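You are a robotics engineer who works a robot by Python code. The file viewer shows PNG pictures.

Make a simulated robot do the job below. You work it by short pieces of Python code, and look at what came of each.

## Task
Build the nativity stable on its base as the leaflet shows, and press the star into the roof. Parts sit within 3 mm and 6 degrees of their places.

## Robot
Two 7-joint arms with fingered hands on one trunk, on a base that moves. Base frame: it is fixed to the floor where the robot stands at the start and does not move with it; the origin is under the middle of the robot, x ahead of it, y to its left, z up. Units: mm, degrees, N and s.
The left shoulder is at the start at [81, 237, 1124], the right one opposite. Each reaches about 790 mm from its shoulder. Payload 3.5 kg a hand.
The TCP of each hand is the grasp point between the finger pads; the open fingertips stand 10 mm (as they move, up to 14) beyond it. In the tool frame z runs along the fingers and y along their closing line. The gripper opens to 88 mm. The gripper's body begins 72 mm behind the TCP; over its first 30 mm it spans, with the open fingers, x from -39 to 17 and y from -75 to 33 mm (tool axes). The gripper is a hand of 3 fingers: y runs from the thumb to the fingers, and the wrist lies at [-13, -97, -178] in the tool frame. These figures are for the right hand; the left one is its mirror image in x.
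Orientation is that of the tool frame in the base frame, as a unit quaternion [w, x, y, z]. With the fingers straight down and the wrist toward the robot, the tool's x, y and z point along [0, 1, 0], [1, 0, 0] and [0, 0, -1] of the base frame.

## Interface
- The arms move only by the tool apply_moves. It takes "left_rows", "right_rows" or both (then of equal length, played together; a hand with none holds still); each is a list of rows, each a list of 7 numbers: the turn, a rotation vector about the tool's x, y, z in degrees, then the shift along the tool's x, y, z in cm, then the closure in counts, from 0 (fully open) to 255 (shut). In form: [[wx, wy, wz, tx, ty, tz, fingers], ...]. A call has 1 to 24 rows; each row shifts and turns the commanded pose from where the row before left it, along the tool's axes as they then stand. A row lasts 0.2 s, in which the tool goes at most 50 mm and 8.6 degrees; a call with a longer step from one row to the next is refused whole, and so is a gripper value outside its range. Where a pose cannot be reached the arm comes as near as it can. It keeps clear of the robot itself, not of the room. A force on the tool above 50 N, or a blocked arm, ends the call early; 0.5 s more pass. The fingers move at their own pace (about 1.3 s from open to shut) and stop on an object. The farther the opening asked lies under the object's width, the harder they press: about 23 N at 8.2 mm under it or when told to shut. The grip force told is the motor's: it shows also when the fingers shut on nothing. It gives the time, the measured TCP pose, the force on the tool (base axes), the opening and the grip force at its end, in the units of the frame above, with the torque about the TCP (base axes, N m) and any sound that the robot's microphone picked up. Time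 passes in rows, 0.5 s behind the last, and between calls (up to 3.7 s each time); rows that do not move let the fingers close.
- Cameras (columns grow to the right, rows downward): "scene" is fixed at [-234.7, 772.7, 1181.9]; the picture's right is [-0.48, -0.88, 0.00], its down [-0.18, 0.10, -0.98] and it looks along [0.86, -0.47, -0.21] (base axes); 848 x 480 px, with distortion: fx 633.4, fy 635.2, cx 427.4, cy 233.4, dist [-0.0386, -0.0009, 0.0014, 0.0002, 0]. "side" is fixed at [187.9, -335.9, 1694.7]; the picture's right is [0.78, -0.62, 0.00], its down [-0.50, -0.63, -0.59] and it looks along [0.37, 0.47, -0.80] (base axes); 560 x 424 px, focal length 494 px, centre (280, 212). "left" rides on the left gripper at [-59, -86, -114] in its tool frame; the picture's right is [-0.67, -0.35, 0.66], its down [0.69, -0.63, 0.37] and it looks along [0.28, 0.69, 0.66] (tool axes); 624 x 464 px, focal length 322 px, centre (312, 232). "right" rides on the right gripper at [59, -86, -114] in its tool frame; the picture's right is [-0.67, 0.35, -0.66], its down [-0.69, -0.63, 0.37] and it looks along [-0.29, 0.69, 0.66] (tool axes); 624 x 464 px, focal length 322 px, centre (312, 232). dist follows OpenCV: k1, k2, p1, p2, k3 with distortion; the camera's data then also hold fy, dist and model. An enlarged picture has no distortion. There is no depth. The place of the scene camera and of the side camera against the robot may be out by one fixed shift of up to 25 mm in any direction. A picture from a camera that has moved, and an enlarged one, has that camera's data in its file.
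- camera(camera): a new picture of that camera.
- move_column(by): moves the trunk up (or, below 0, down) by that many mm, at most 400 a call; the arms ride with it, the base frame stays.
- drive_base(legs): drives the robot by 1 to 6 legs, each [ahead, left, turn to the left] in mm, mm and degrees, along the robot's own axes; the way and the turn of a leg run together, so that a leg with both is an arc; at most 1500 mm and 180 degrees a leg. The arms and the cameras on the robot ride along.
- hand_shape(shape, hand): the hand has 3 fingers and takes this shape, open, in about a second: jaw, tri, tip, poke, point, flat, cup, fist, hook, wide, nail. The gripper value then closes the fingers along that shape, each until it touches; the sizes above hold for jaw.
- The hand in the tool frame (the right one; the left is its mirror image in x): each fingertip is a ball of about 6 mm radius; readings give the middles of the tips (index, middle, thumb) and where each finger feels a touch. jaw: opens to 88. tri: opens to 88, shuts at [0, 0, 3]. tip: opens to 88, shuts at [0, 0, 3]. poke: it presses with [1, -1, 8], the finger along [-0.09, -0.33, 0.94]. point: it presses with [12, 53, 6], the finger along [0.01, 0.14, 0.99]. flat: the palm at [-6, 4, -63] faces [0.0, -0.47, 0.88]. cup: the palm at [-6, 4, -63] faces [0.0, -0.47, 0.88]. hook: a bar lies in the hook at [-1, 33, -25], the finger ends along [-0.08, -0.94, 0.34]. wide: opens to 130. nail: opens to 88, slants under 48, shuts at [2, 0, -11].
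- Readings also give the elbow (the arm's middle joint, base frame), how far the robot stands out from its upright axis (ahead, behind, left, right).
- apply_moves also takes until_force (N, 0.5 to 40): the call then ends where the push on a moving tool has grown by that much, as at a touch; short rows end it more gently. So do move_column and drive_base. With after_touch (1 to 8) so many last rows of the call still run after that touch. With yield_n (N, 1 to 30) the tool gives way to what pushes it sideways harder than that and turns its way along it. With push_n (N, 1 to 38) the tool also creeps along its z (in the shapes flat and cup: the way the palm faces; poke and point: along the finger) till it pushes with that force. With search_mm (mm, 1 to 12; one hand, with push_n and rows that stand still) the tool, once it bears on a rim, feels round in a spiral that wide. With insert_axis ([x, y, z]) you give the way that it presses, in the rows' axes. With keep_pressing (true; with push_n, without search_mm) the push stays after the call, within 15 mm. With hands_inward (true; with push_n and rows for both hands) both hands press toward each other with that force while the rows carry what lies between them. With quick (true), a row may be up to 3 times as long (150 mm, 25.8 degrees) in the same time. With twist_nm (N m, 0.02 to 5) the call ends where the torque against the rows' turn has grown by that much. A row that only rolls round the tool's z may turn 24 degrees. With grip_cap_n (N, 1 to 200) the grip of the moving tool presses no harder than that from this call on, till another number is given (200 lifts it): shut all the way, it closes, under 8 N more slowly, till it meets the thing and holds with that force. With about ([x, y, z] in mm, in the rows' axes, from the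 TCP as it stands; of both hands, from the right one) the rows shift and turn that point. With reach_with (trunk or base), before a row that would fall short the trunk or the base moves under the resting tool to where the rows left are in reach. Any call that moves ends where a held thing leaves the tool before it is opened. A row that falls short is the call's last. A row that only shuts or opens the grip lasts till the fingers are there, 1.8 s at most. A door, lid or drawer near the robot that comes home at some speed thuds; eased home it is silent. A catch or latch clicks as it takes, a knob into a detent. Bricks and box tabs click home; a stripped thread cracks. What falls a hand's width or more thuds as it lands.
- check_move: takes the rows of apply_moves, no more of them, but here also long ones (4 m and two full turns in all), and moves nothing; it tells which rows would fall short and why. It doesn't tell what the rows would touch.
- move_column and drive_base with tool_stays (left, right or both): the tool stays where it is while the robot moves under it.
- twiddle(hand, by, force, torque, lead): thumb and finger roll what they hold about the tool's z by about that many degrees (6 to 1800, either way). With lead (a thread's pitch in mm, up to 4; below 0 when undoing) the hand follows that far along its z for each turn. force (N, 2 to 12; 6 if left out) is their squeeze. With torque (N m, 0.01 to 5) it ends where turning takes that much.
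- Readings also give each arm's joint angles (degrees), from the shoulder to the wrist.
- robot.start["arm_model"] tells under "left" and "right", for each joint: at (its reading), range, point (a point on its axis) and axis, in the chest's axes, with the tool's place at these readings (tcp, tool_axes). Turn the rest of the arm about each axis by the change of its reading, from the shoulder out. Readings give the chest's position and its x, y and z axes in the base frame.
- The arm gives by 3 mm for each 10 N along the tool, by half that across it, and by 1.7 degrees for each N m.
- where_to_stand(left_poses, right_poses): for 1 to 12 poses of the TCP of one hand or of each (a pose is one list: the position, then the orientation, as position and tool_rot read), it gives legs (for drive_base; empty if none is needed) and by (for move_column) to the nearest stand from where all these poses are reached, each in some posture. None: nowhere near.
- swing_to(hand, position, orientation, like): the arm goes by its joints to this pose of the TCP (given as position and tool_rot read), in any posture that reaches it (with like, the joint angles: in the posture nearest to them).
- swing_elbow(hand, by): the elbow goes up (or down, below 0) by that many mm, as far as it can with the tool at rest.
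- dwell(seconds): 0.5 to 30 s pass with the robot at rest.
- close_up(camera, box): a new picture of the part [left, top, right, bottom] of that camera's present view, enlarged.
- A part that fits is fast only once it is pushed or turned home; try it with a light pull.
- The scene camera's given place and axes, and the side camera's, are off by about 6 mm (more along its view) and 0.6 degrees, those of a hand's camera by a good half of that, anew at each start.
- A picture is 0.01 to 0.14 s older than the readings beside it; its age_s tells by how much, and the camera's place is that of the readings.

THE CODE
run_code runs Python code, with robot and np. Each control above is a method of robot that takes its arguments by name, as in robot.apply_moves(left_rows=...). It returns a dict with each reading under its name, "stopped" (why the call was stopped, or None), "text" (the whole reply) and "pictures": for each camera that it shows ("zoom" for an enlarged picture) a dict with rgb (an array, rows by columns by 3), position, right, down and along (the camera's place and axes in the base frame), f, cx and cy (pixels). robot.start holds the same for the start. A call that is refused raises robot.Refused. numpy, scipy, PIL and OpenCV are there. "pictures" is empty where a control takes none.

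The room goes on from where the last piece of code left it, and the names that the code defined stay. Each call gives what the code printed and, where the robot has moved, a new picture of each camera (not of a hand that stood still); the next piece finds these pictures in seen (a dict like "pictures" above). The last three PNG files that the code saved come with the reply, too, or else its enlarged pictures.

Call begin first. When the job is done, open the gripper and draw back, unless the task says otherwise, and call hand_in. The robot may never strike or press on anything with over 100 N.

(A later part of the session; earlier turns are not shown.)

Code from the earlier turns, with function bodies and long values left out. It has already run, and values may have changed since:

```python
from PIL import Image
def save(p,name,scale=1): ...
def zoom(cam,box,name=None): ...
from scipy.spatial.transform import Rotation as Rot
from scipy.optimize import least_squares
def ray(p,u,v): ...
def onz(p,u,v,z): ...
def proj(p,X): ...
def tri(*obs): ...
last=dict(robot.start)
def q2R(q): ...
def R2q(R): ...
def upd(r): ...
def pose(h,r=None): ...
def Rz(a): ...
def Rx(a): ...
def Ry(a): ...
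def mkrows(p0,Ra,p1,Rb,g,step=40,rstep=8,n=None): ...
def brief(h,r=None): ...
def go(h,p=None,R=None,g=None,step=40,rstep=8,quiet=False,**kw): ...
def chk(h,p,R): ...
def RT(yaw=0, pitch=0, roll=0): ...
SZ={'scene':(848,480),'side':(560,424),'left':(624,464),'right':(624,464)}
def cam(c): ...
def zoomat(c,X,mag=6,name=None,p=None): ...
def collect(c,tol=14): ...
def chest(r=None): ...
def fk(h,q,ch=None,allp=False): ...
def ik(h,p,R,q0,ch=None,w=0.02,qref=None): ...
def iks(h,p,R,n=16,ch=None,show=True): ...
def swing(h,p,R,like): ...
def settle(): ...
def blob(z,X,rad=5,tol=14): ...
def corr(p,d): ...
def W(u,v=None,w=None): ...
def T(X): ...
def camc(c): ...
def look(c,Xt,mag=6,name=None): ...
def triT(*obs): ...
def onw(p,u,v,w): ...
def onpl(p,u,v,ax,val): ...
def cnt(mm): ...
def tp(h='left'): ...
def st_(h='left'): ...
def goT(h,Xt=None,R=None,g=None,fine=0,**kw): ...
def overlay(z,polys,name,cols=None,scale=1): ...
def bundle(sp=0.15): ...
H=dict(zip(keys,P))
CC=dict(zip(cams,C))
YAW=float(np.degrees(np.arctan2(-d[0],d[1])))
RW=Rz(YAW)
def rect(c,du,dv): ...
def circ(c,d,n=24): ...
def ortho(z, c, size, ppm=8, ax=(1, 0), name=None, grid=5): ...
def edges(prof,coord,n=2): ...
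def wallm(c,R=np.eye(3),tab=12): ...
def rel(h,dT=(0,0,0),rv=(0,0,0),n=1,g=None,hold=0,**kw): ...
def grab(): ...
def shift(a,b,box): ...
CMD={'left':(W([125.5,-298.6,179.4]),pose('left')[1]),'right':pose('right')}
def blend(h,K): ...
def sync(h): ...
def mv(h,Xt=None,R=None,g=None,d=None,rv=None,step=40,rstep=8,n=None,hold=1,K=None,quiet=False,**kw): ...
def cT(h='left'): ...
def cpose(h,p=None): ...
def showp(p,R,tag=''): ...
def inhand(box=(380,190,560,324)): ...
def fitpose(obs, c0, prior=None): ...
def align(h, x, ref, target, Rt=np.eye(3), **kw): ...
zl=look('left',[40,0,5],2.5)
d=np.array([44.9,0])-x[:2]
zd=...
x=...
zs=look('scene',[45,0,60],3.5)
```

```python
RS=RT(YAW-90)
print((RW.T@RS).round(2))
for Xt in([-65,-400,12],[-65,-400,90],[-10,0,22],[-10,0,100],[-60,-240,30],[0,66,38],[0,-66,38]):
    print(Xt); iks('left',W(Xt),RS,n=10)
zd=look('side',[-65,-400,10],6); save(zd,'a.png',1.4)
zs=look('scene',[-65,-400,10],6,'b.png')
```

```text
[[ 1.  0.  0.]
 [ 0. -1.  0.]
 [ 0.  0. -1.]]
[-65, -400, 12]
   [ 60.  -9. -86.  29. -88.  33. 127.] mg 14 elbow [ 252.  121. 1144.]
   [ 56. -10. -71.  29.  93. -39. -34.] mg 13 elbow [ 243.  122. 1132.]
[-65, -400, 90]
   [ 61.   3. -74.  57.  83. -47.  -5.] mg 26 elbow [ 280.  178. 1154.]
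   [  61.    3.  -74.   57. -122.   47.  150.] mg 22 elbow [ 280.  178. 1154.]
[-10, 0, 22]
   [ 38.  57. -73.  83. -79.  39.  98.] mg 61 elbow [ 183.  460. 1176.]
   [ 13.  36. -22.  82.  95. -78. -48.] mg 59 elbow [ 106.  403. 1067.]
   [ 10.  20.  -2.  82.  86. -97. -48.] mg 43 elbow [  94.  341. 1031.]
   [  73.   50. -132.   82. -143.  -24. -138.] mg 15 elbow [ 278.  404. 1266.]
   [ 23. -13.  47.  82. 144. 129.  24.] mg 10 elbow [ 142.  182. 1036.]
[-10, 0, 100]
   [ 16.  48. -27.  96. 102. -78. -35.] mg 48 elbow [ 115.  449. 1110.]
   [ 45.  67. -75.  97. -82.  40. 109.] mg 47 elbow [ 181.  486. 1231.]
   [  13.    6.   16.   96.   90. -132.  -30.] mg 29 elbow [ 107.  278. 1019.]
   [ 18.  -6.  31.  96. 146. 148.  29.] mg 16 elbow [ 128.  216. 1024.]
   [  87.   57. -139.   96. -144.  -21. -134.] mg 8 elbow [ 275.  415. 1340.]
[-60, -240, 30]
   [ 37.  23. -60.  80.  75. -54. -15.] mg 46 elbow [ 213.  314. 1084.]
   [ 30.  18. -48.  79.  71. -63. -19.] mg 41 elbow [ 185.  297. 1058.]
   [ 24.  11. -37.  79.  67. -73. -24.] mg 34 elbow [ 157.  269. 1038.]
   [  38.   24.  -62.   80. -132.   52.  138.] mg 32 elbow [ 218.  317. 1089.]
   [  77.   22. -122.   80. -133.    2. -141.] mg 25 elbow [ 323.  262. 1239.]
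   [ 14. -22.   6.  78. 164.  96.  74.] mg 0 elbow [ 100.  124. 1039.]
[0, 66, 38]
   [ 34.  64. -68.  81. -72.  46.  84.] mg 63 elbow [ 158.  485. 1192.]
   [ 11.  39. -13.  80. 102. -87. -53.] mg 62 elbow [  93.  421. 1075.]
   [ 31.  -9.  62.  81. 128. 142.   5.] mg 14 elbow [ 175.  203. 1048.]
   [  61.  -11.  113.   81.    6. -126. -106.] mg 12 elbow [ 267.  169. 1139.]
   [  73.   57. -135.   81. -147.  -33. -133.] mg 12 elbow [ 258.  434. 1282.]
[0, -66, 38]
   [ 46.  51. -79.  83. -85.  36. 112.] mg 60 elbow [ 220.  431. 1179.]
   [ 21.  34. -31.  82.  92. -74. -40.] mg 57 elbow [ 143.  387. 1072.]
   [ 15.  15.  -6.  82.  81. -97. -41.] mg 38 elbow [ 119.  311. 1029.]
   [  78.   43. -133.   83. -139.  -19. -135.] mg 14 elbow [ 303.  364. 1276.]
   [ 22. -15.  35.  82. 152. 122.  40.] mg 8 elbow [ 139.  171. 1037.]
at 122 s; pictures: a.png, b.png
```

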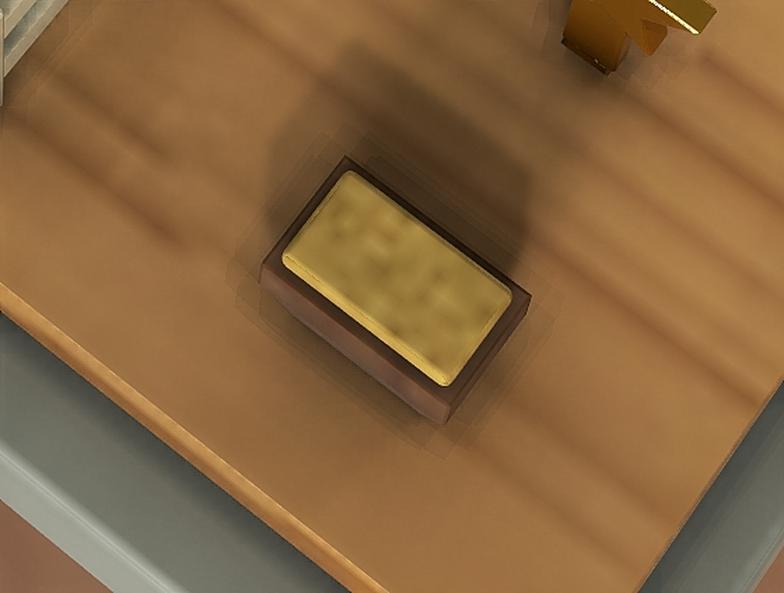

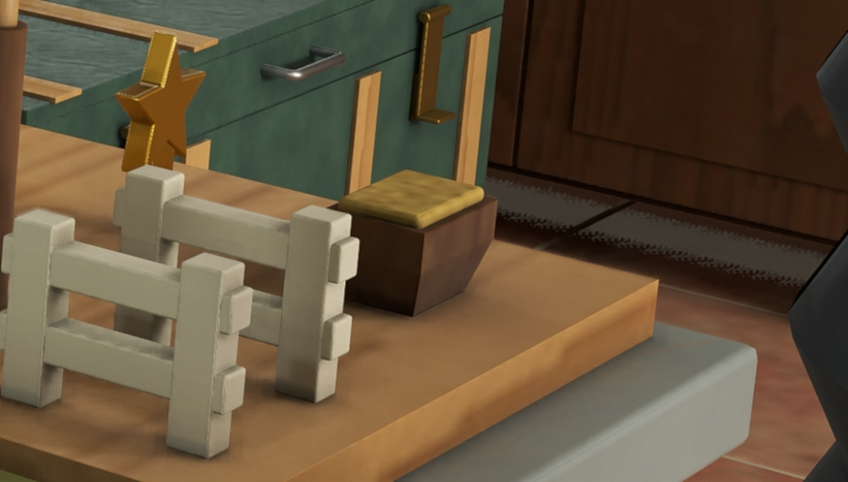

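```python
r=mv('left',[0,-120,290],RT(YAW-45))
r=upd(robot.move_column(by=-70)); settle(); sync('left'); sync('right'); st_(); print(last['chest position'])
r=mv('left',[-50,-330,170],RS,g=cnt(70))
r=mv('left',[-65,-400,75],RS,step=25,hold=2)
showp(*cpose('left'),'cam'); showp(*CMD['left'],'cmd')
zl=look('left',[-65,-400,12],3); 
mm=[rect([-65,-400,20.5],30,48),rect([-65,-400,-8],20,34)]
overlay(zl,mm,'a.png',scale=1.4)
```

```text
left t=123.7 T[  -0.23 -120.32  288.35] z[-0.005, 0.003, -1.0] yaw -45.26 F[ 0.9 -0.5  0.4] M[0.02 0.03 0.  ] open 39.4 gf 0.2 stop None q[41, 47, -34, 124, 80, -99, 62]
left t=125.6 T[   0.29 -121.16  220.65] z[-0.004, 0.001, -1.0] yaw -45.16 F[ 0.7 -0.8  0.3] M[ 0.02 -0.   -0.05] open 39.4 gf 0.0 stop None q[54, 60, -49, 128, 79, -84, 68]
[-12.1, -1.4, 1234.0]
left t=127.5 T[ -51.18 -326.24  172.05] z[0.0, 0.0, -1.0] yaw -90.27 F[ 0.1  0.3 -0.4] M[ 0.05 -0.    0.02] open 70.4 gf 0.1 stop None q[65, 25, -60, 96, 87, -73, 19]
left t=129.1 T[ -65.14 -401.52   75.05] z[-0.002, 0.002, -1.0] yaw -90.27 F[-0.6  0.2  1.5] M[-0.03 -0.    0.  ] open 70.4 gf 0.0 stop None q[62, 7, -65, 72, 76, -61, 9]
cam [ -65.72 -402.64   75.32] [0.0006, -0.0004, -1.0] yaw -90.04
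cmd [ -65.07 -400.76   75.02] [-0.0009, 0.0011, -1.0] yaw -90.13
at 129 s; pictures: scene, right, left, side, a.png
```

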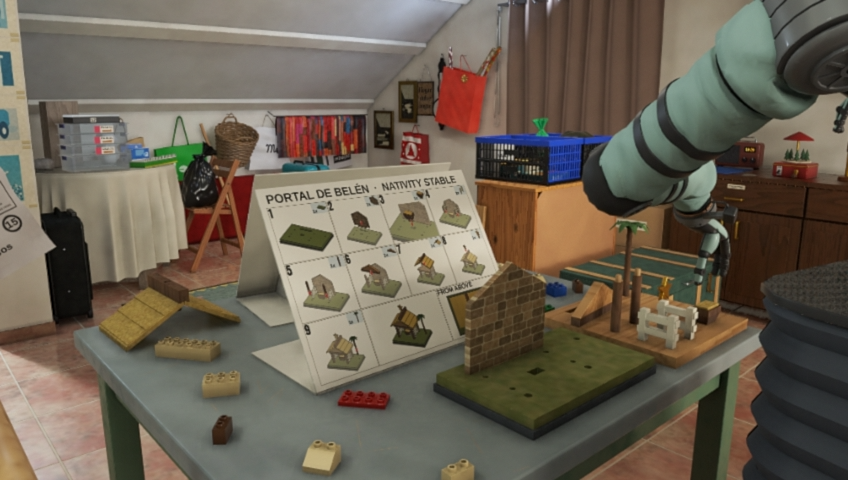

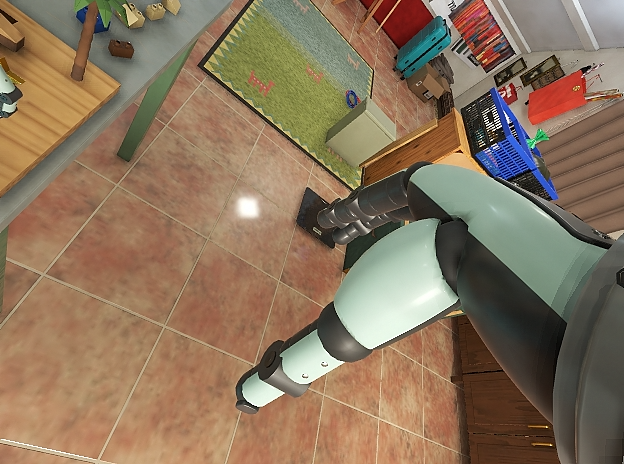

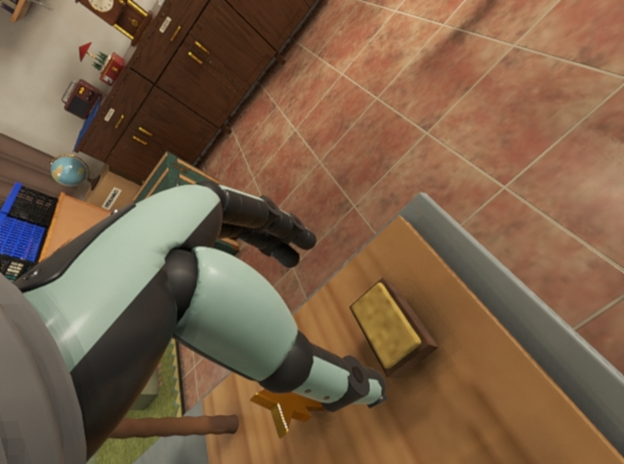

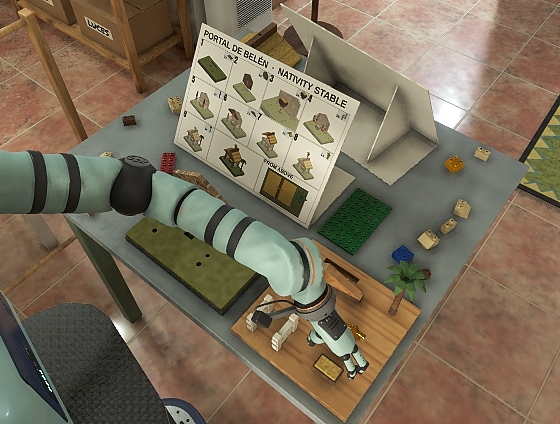

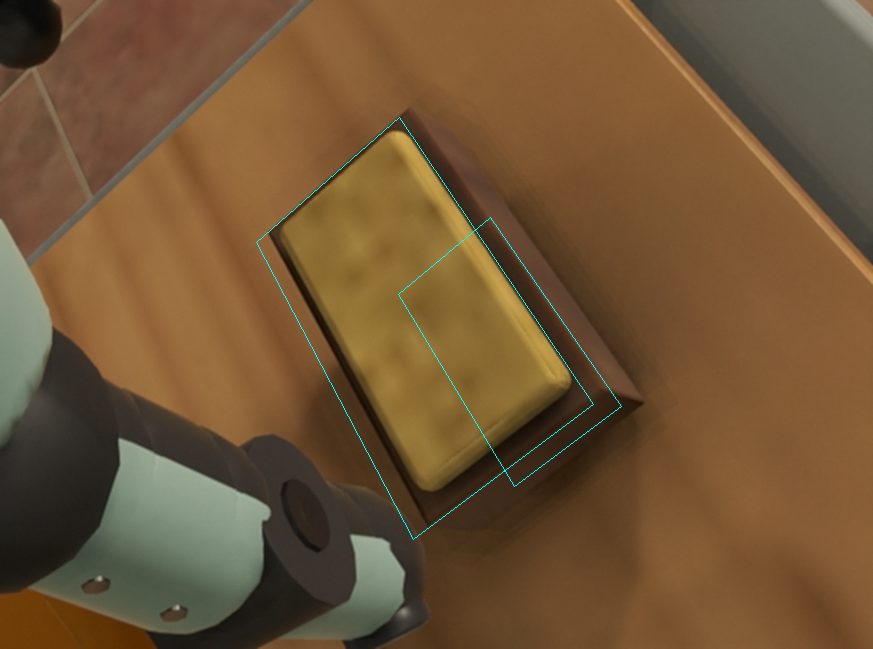

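```python
f=lambda a,s:(a[0]/s,a[1]/s)
print('NL',triT((zs,423,232),(zd,*f((262,265),1.4))),triT((zs,423,232),(zl,*f((604,390),1.4))))
print('NR',triT((zs,498,197),(zd,*f((450,403),1.4))),triT((zs,498,197),(zl,*f((410,108),1.4))))
print('FR',triT((zd,*f((532,296),1.4)),(zl,*f((270,232),1.4))))
print('FL',triT((zd,*f((346,156),1.4)),(zl,*f((428,526),1.4))))
print('NLb',triT((zs,414,315),(zl,*f((642,402),1.4))), onw(zs,464,290,-8))
def gam(z,name,g=0.6,scale=1.4):
    a=(255*(z['rgb']/255.)**g).astype(np.uint8); im=Image.fromarray(a); im.resize((int(im.width*scale),int(im.height*scale)),Image.LANCZOS).save(name)
gam(zl,'a.png'); z=zoom('scene',[690,290,730,330]); gam(z,'b.png',scale=1)
```

```text
NL (array([ -79.64, -376.35,   20.44]), [0.4, 0.4]) (array([ -80.82, -376.2 ,   20.54]), [1.4, 1.4])
NR (array([ -79.48, -423.72,   21.08]), [0.5, 0.5]) (array([ -81.33, -423.16,   21.24]), [1.0, 1.0])
FR (array([ -51.22, -424.26,   19.98]), [1.3, 1.3])
FL (array([ -50.99, -376.56,   19.52]), [1.2, 1.2])
NLb (array([ -77.66, -381.24,   -6.46]), [0.6, 0.6]) [ -75.21 -418.24   -8.  ]
at 129 s; pictures: a.png, b.png
```

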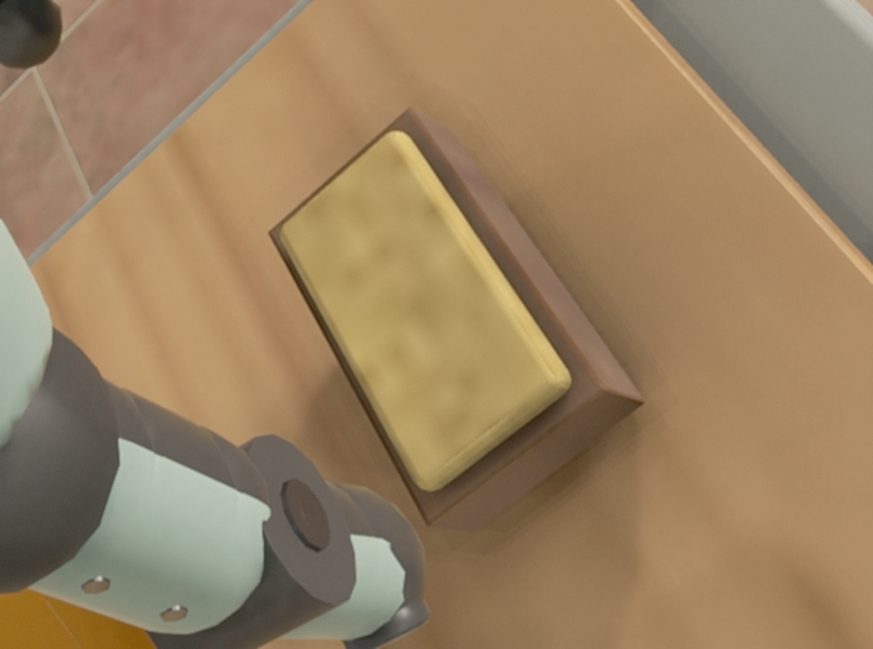

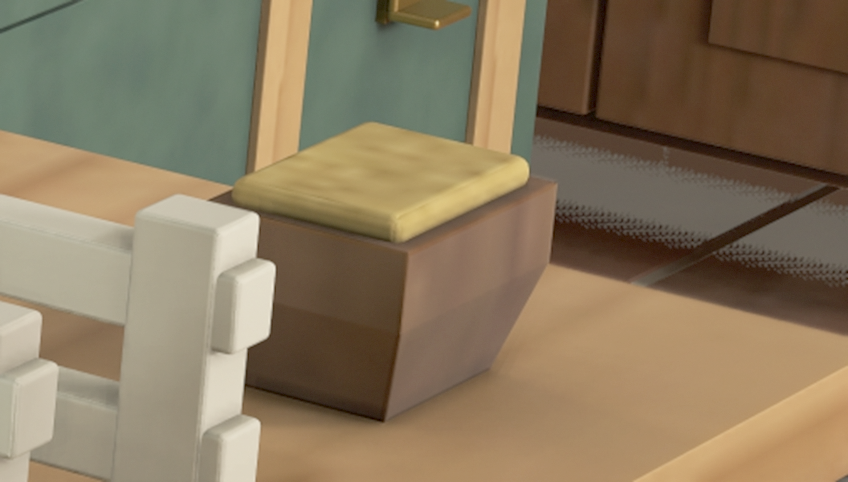

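```python
r=mv('left',[-66.7,-398.6,45],RS,step=15,K=0)
r=mv('left',[-66.7,-398.6,14],RS,step=5,until_force=4,K=0)
r=mv('left',g=cnt(56),hold=1,K=0); print(last['left_fingertips'])
i0=look('left',[-65,-400,12],2.5); gam(i0,'a.png')
z=zoom('scene',[670,270,750,330],'b.png')
```

```text
left t=130.0 T[ -67.15 -399.53   44.25] z[-0.002, 0.002, -1.0] yaw -90.15 F[-0.8 -0.2 -1.1] M[-0.03  0.01 -0.02] open 70.4 gf 0.1 stop None q[59, 6, -66, 68, 74, -57, 4]
left t=132.1 T[ -65.74 -399.64   13.25] z[0.0, 0.002, -1.0] yaw -89.57 F[0.8 0.2 0.2] M[-0.02  0.    0.03] open 70.4 gf 0.1 stop None q[57, 3, -67, 63, 73, -53, 0]
left t=133.4 T[ -65.62 -399.57   13.25] z[0.0, 0.002, -1.0] yaw -89.57 F[ 0.5 -0.9 -0.5] M[ 0.01 -0.01 -0.01] open 56.5 gf 0.1 stop None q[57, 3, -67, 63, 73, -53, 0]
[[-4.9, 33.5, 3.3], [8.9, 34.2, 3.1], [-0.5, -32.6, 4.0]]
at 133 s; pictures: scene, left, side, a.png, b.png
```

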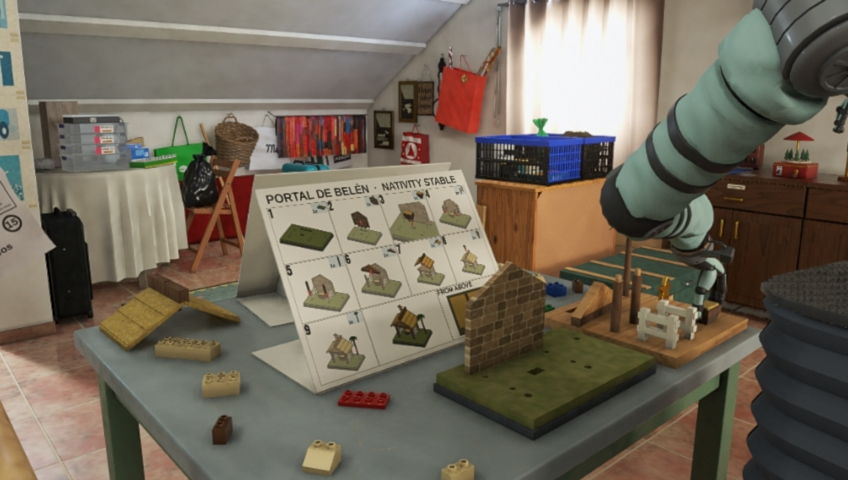

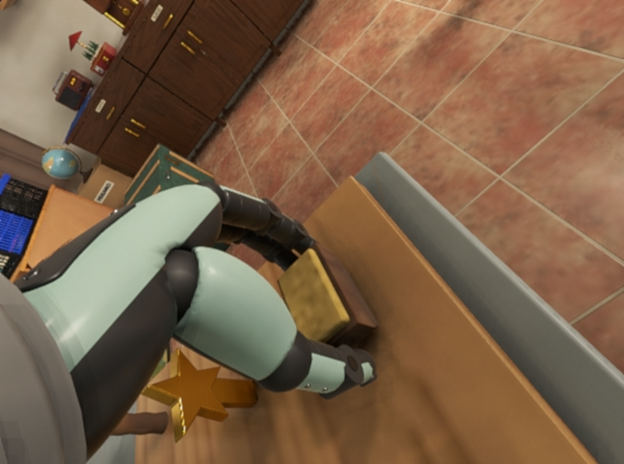

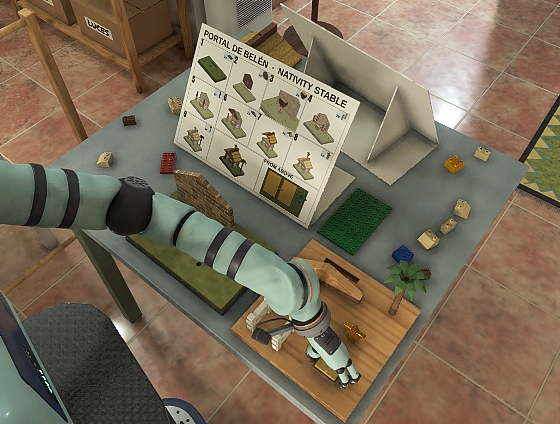

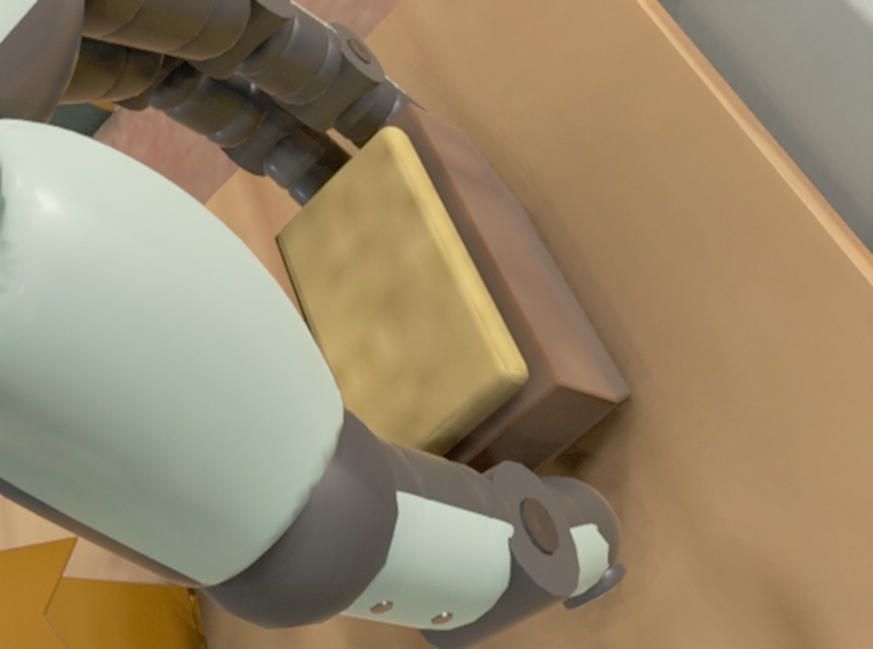

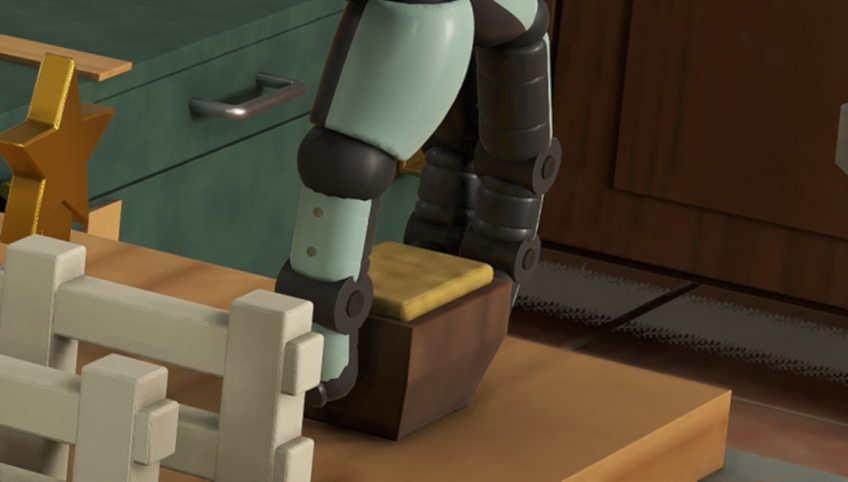

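```python
def tipsT(h='left',P=None):
    p,R=P or CMD[h]; return [T(p+R@np.array(t)) for t in last[h+'_fingertips']]
def ball(z,c,r=6):
    o=T(z['position']); d=(c-o)/np.linalg.norm(c-o); a=np.cross(d,[0,0,1.]);a/=np.linalg.norm(a);b=np.cross(d,a); t=np.linspace(0,2*np.pi,25)
    return c+r*(np.outer(np.cos(t),a)+np.outer(np.sin(t),b))
def mangm(c,R=np.eye(3)):
    return [a@R.T+c for a in (rect([0,0,28],30,48),rect([0,0,14],30,48),rect([0,0,0],20,36))]
zc=corr(z,CC['scene']); print(tipsT())
overlay(zc,mangm(np.array([-65,-400,-8]))+[ball(zc,t) for t in tipsT()],'a.png',scale=1.3)
```

```text
[array([ -71.6, -432.1,   10.7]), array([ -57.8, -432.8,   10.9]), array([ -67.2, -366. ,   10. ])]
at 133 s; pictures: a.png
```

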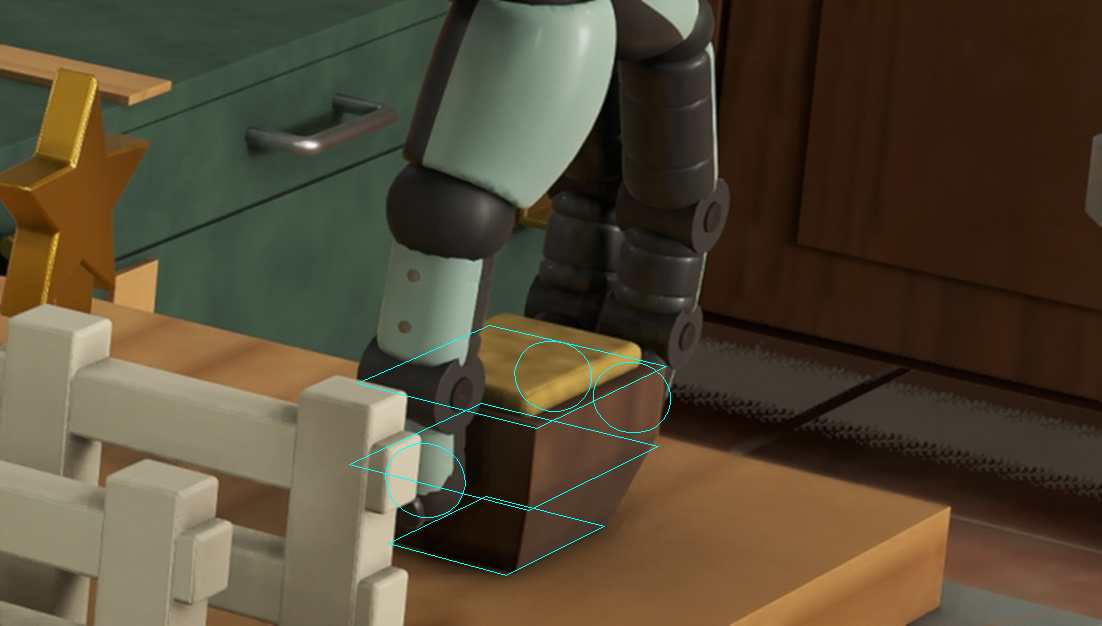

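```python
r=mv('left',d=(0,0,2.5),K=0)
r=mv('left',g=255,hold=6,K=0,grip_cap_n=12); print(last['left_fingertips'],last['left_mean force'])
box=[290,230,410,350]
i0=zoom('left',box)
r=mv('left',d=(0,0,5),step=2,hold=3,K=0); print(last['left_mean force']); i1=zoom('left',box)
r=mv('left',d=(0,0,25),step=5,hold=3,K=0); print(last['left_mean force']); i2=zoom('left',box)
Image.fromarray(np.hstack([i0['rgb'],i2['rgb']])).save('a.png')
z=zoom('scene',[670,270,750,330],'b.png')
print(shift(i0,i1,(200,130,330,330)),shift(i0,i2,(200,130,330,330)))
```

```text
left t=133.9 T[ -66.71 -399.42   15.45] z[0.0, 0.002, -1.0] yaw -89.57 F[ 0.6  0.1 -0.2] M[-0.04 -0.02 -0.02] open 56.9 gf 0.0 stop None q[57, 4, -67, 63, 73, -54, 0]
left t=135.9 T[ -66.81 -399.4    15.65] z[0.0, 0.0, -1.0] yaw -89.69 F[ 0.7 -1.7  0.5] M[-0.05  0.01 -0.02] open 41.3 gf 12.1 stop None q[57, 4, -67, 63, 73, -53, 0]
    ['left_touch: [[-5.7, 22.3, 2.4], [9.2, 21.8, 4.1], [0.0, -25.6, 3.2]]']
[[-5.0, 25.9, 3.0], [9.1, 26.4, 4.0], [-0.1, -28.9, 2.5]] [0.15, -0.57, 0.17]
left t=137.2 T[ -66.69 -399.32   20.85] z[0.0, 0.0, -1.0] yaw -89.69 F[ 0.2 -1.1 -0.5] M[-0.05  0.    0.02] open 41.3 gf 12.1 stop None q[57, 4, -67, 64, 73, -54, 1]
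    ['left_touch: [[-5.1, 22.2, 3.5], [10.0, 21.7, 3.7], [0.6, -25.8, 2.8]]']
[0.35, -1.4, -0.44]
left t=138.9 T[ -66.24 -400.04   45.15] z[0.0, 0.002, -1.0] yaw -89.57 F[ 0.4  0.9 -0.3] M[-0.02  0.    0.01] open 40.8 gf 11.7 stop None q[59, 6, -66, 69, 74, -58, 6]
    ['left_touch: [[-4.1, 22.3, 2.9], [9.7, 22.9, 4.6], [0.5, -25.4, 3.0]]']
[-0.05, -0.02, -0.45]
[-0.14  0.26] [ 1.89 10.18]
at 139 s; pictures: scene, left, side, a.png, b.png
```

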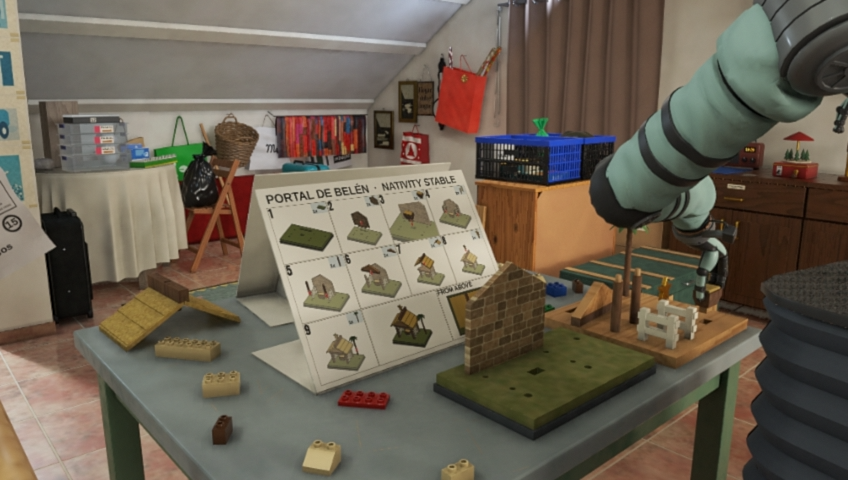

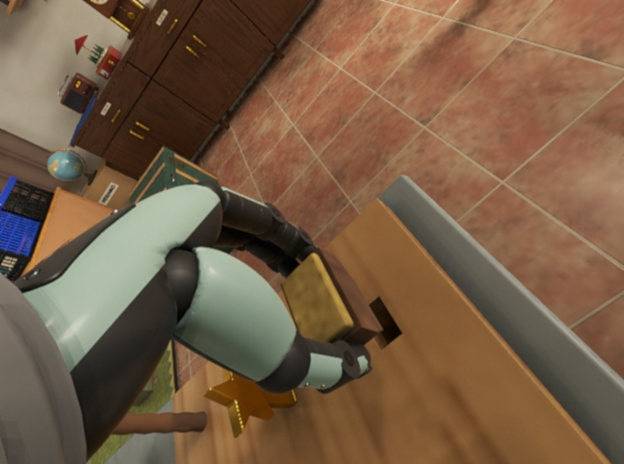

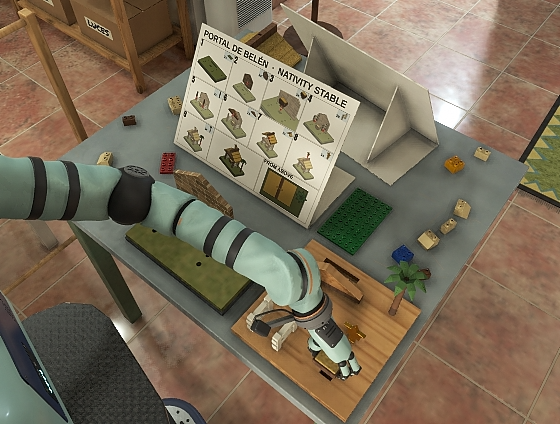

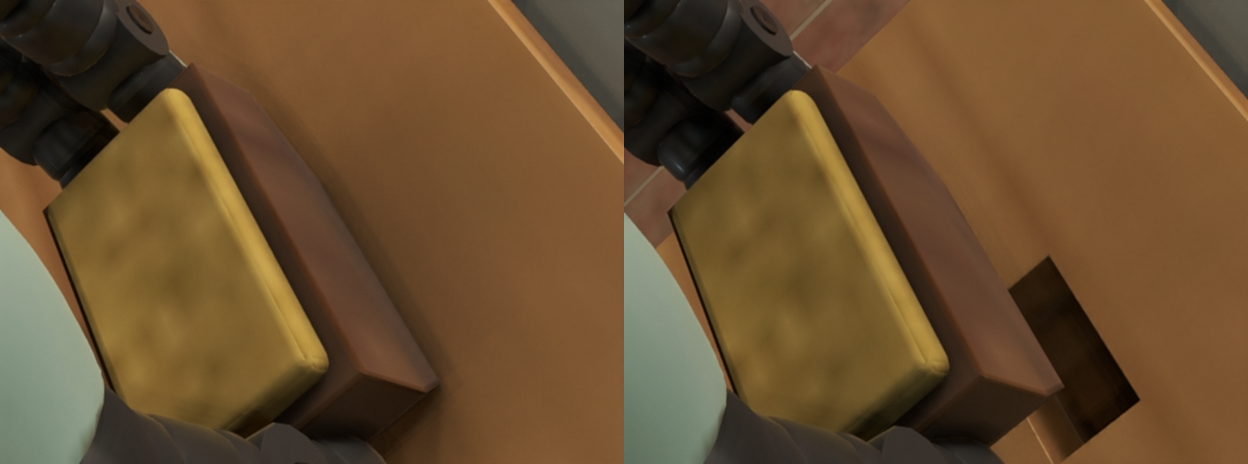

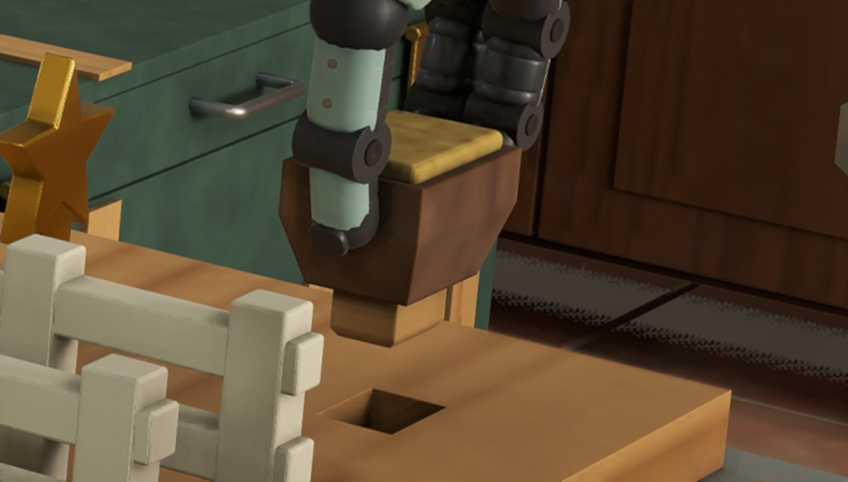

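```python
r=mv('left',[-66,-400,150],step=30,hold=0,quiet=True)
r=mv('left',[-30,0,150],step=35,hold=1)
r=mv('left',[-11.5,1,100],RS,step=20,hold=1)
r=mv('left',[-11.5,1,48],RS,step=8,hold=1,until_force=3)
zs=look('scene',[-10,0,30],6,'a.png'); zd=look('side',[-10,0,25],6); save(zd,'b.png',1.6)
zs2=look('scene',[10,0,100],3,'c.png')
```

```text
['left_touch: [[-5.0, 22.4, 2.4], [9.0, 21.6, 4.2], [0.0, -26.4, 3.6]]']
left t=143.2 T[-29.7    0.51 148.95] z[-0.002, 0.0, -1.0] yaw -89.57 F[0.1 0.1 0.2] M[ 0.    0.01 -0.01] open 41.2 gf 11.7 stop None q[32, 77, -41, 118, 115, -61, -24]
    ['left_touch: [[-5.7, 22.1, 3.0], [9.4, 22.1, 2.7], [-0.6, -25.5, 3.1]]']
left t=144.1 T[-10.08   1.55 100.25] z[0.001, -0.006, -1.0] yaw -90.15 F[0.4 0.  0.1] M[ 0.01 -0.    0.02] open 41.2 gf 12.1 stop None q[30, 70, -44, 110, 112, -60, -32]
    ['left_touch: [[-4.5, 21.6, 3.0], [9.0, 22.0, 3.0], [-0.5, -25.8, 3.3]]']
left t=146.8 T[-11.34   1.84  46.95] z[0.002, -0.004, -1.0] yaw -90.15 F[-0.1  0.6  0.1] M[-0.06 -0.04  0.02] open 41.2 gf 12.0 stop None q[27, 65, -45, 103, 108, -58, -38]
    ['left_touch: [[-4.6, 21.6, 2.8], [10.1, 22.2, 3.2], [-0.2, -25.9, 2.4]]']
at 147 s; pictures: scene, left, side, a.png, b.png, c.png
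```

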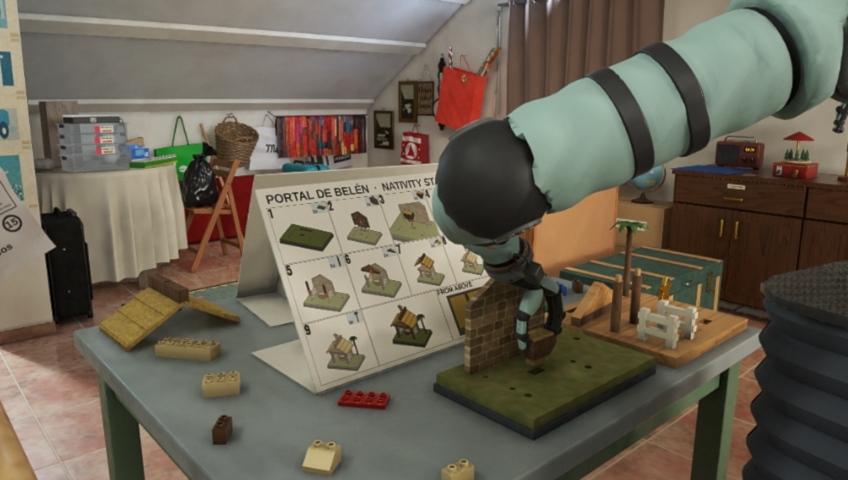

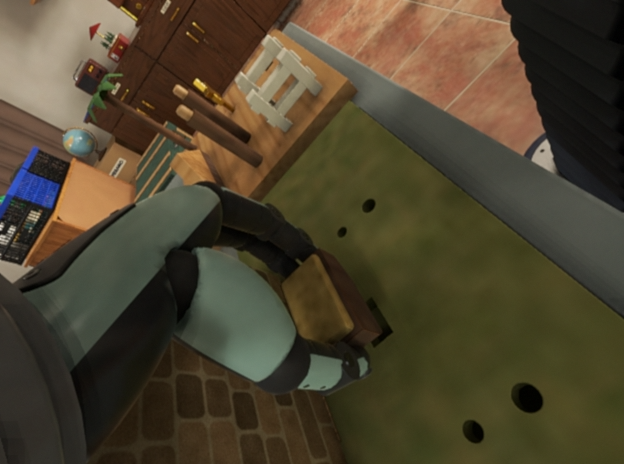

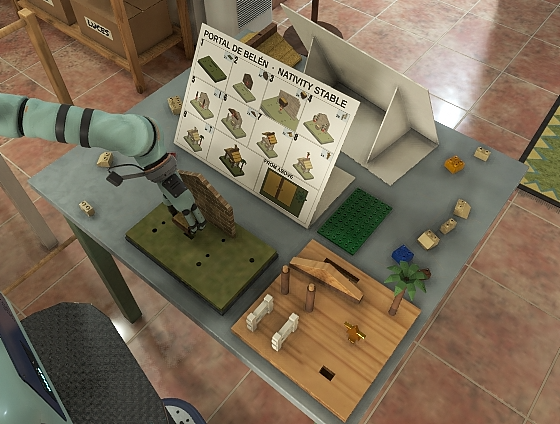

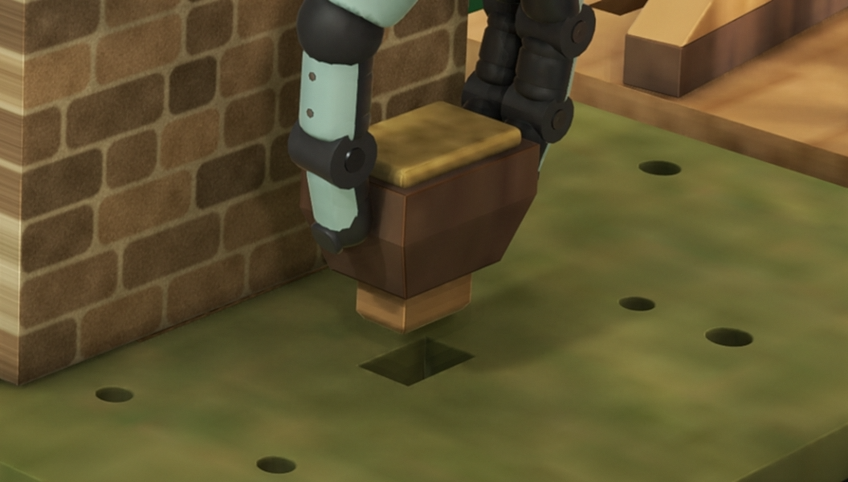

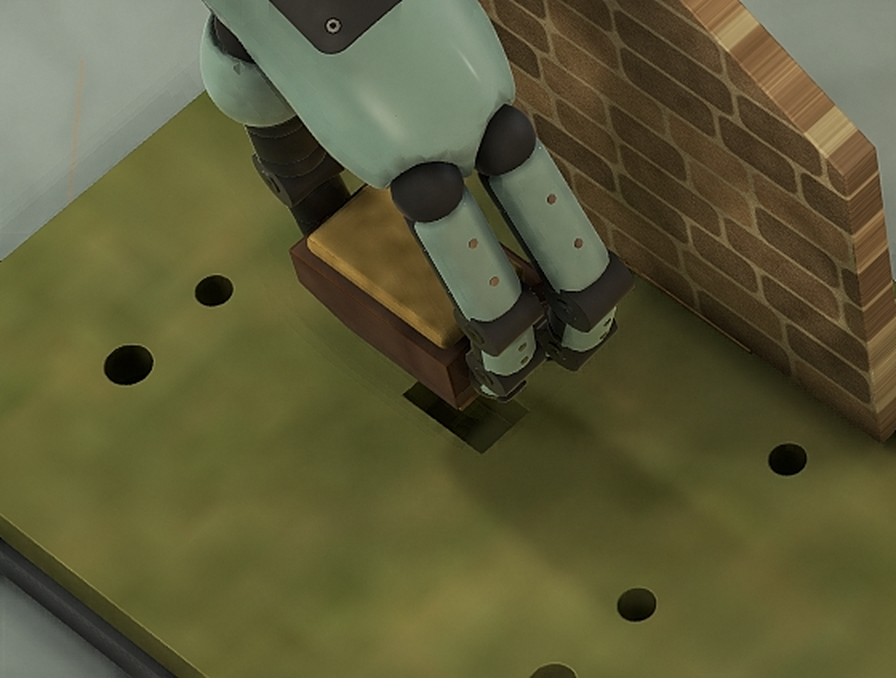

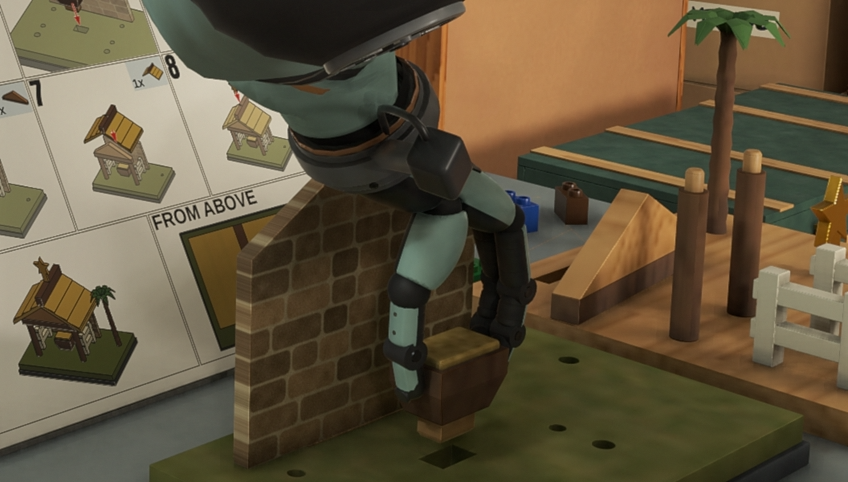

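```python
def refine(c,use=None,tol=8):
    p=camc(c); Wd,Hh=SZ[c]; ob=[]
    for k,X in H.items():
        if use and k not in use: continue
        if (X-p['position'])@p['along']<50: continue
        u,v=proj(p,X)
        if not(8<u<Wd-8 and 8<v<Hh-8): continue
        dist=np.linalg.norm(X-p['position'])
        z=corr(zoomat(c,X,mag=min(6,max(2.5,dist/50)),p=p),CC[c]); b=blob(z,X,tol=tol,rad=7)
        if b is not None and b[1]<5: ob.append((k,z,b[0]))
    def f(x):
        o=[(proj(corr(z,x),H[k])-uv)*np.linalg.norm(H[k]-z['position'])/z['f']/0.08 for k,z,uv in ob]
        return np.concatenate(o+[x[:3]/1.0,x[3:]/0.1])
    s=least_squares(f,np.zeros(6)); print('refine',c,[o[0] for o in ob],s.x,'res',(s.fun[:-6]*0.08).round(2)); return s.x
dl=refine('left')
zl=corr(look('left',[-10,0,25],3.5),dl); gam(zl,'a.png')
x=fitpose([(zs,(-15,24,28),(405,196),1),(zs,(-15,-24,28),(539,146),1),(zs,(-15,24,14),(404,247),1),(zs,(-15,-24,14),(536,195),1),(zs,(-7,12,-9),(404,329),1),(zs,(-7,-12,-9),(470,304),1),(zs,(7,12,-9),(357,312),1),
 (zd,(-15,24,28),(290,250),1.6),(zd,(-15,-24,28),(450,365),1.6)],[-10,0,24])
Rp=Rot.from_rotvec(np.radians(x[3:])).as_matrix()
overlay(zl,mangm(x[:3],Rp)+[rect([-10,0,0],14.8,24.9)],'b.png',scale=1.4)
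```

```text
refine left ['fLf', 'pL', 'fRf', 'pR'] [ 0.24  0.46 -1.22 -0.08 -0.   -0.04] res [-0.01  0.05  0.02 -0.05 -0.    0.   -0.    0.01]
pose [-11.     2.99  23.95   0.95   1.55   0.43] res [ 0.1 -0.8 -0.5 -0.4 -0.1  1.3 -0.3  1.7  0.5 -0.4  0.3 -0.8  0.1 -0.4 -0.1 -0.4  0.1  0.1]
at 147 s; pictures: a.png, b.png
```

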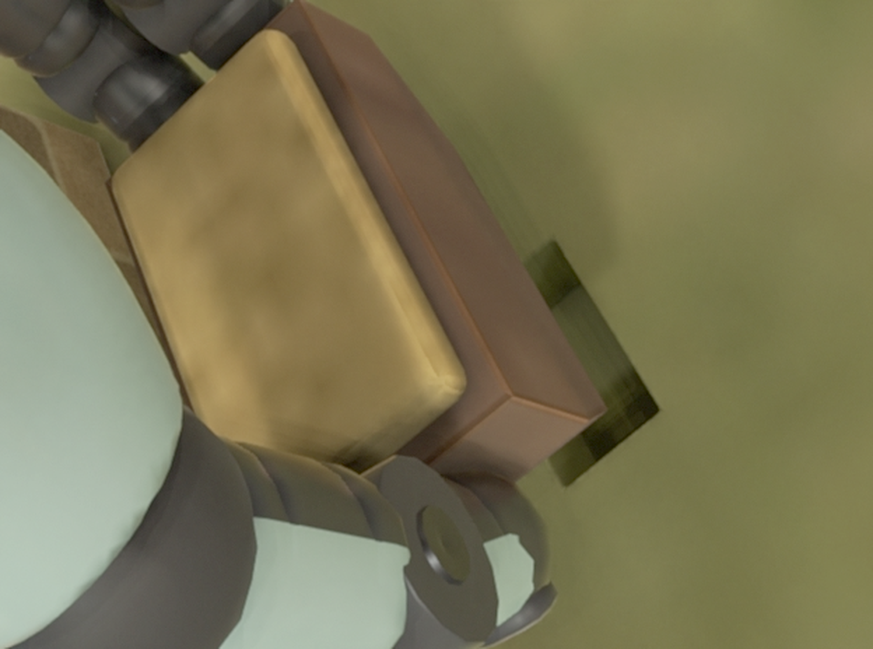

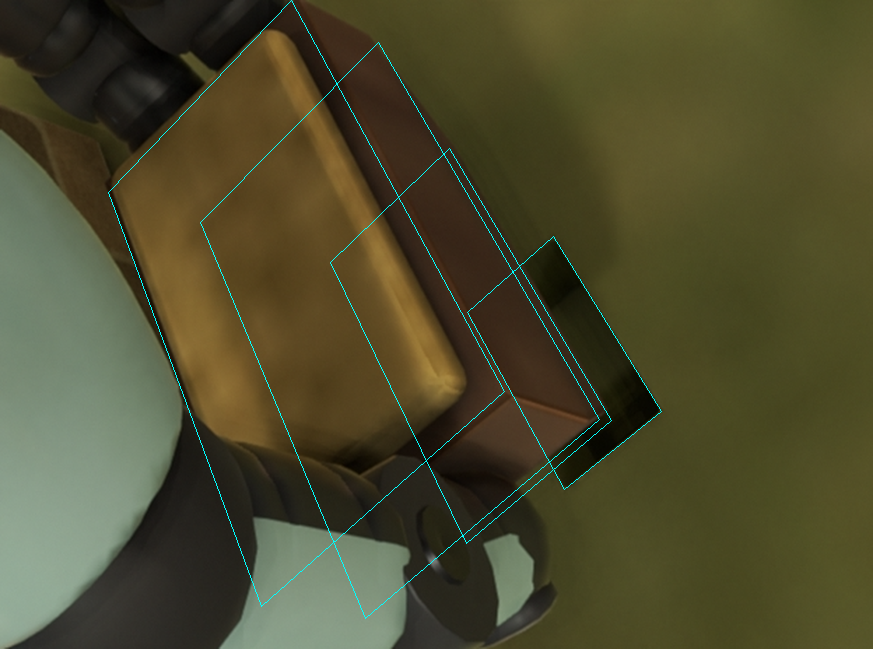

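```python
L=lambda u,v,s=1.4:(zl,u/s,v/s)
D=lambda u,v,s=1.6:(zd,u/s,v/s)
S=lambda u,v,s=1:(zs,u/s,v/s)
print('tNL',triT(S(405,196),L(511,397),D(290,250)))
print('tNR',triT(S(539,146),L(298,0),D(450,365)))
print('bandNL',triT(S(404,247),L(592,420)),'bandNR',triT(S(536,195),L(373,38)))
print('botNL',triT(S(406,298),L(605,411)),'botNR',triT(S(501,260),L(455,150)))
print('FR',onw(*L(108,183),51.5))
print('tenon',onw(*S(404,329),15),onw(*S(470,304),15),onw(*S(357,312),15))
```

```text
tNL (array([-25.36,  26.61,  51.93]), [0.1, 0.1, 0.0])
tNR (array([-25.4 , -21.4 ,  51.71]), [0.3, 0.2, 0.5])
bandNL (array([-25.82,  26.92,  40.23]), [0.1, 0.1]) bandNR (array([-26.03, -20.69,  40.04]), [0.1, 0.1])
botNL (array([-21.31,  19.76,  24.69]), [0.2, 0.2]) botNR (array([-21.72, -14.16,  24.56]), [0.2, 0.2])
FR [  4.31 -22.02  51.5 ]
tenon [-18.14  15.66  15.  ] [-19.23  -6.93  15.  ] [-4.96 16.24 15.  ]
at 147 s; pictures: none, as the robot has not moved
```

```python
r=align('left',np.array([-11.5,2.8,24.2,0.6,2.0,0.0]),(0,0,0),(-10,0,13),step=3,hold=3,K=0)
zs=zoomat('scene',W([-10,0,15]),9,p=camc('scene')); zs=corr(zs,CC['scene']); gam(zs,'a.png',0.8,1)
dl=refine('left'); zl=corr(look('left',[-10,0,20],3.2),dl); gam(zl,'b.png')
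```

```text
left t=148.3 T[-9.86 -0.65 37.15] z[0.037, -0.014, -0.999] yaw -90.17 F[ 0.3  0.1 -0.6] M[ 0.01 -0.03  0.01] open 41.2 gf 11.8 stop None q[25, 64, -45, 103, 105, -55, -39]
    ['left_touch: [[-5.4, 21.9, 2.8], [8.7, 22.1, 2.8], [-0.2, -25.1, 1.8]]']
refine left ['fLf', 'pL', 'fRf', 'pR'] [-0.27  0.09  0.47 -0.04  0.01 -0.  ] res [-0.01  0.05 -0.   -0.05  0.02 -0.   -0.    0.01]
at 148 s; pictures: scene, left, side, a.png, b.png
```

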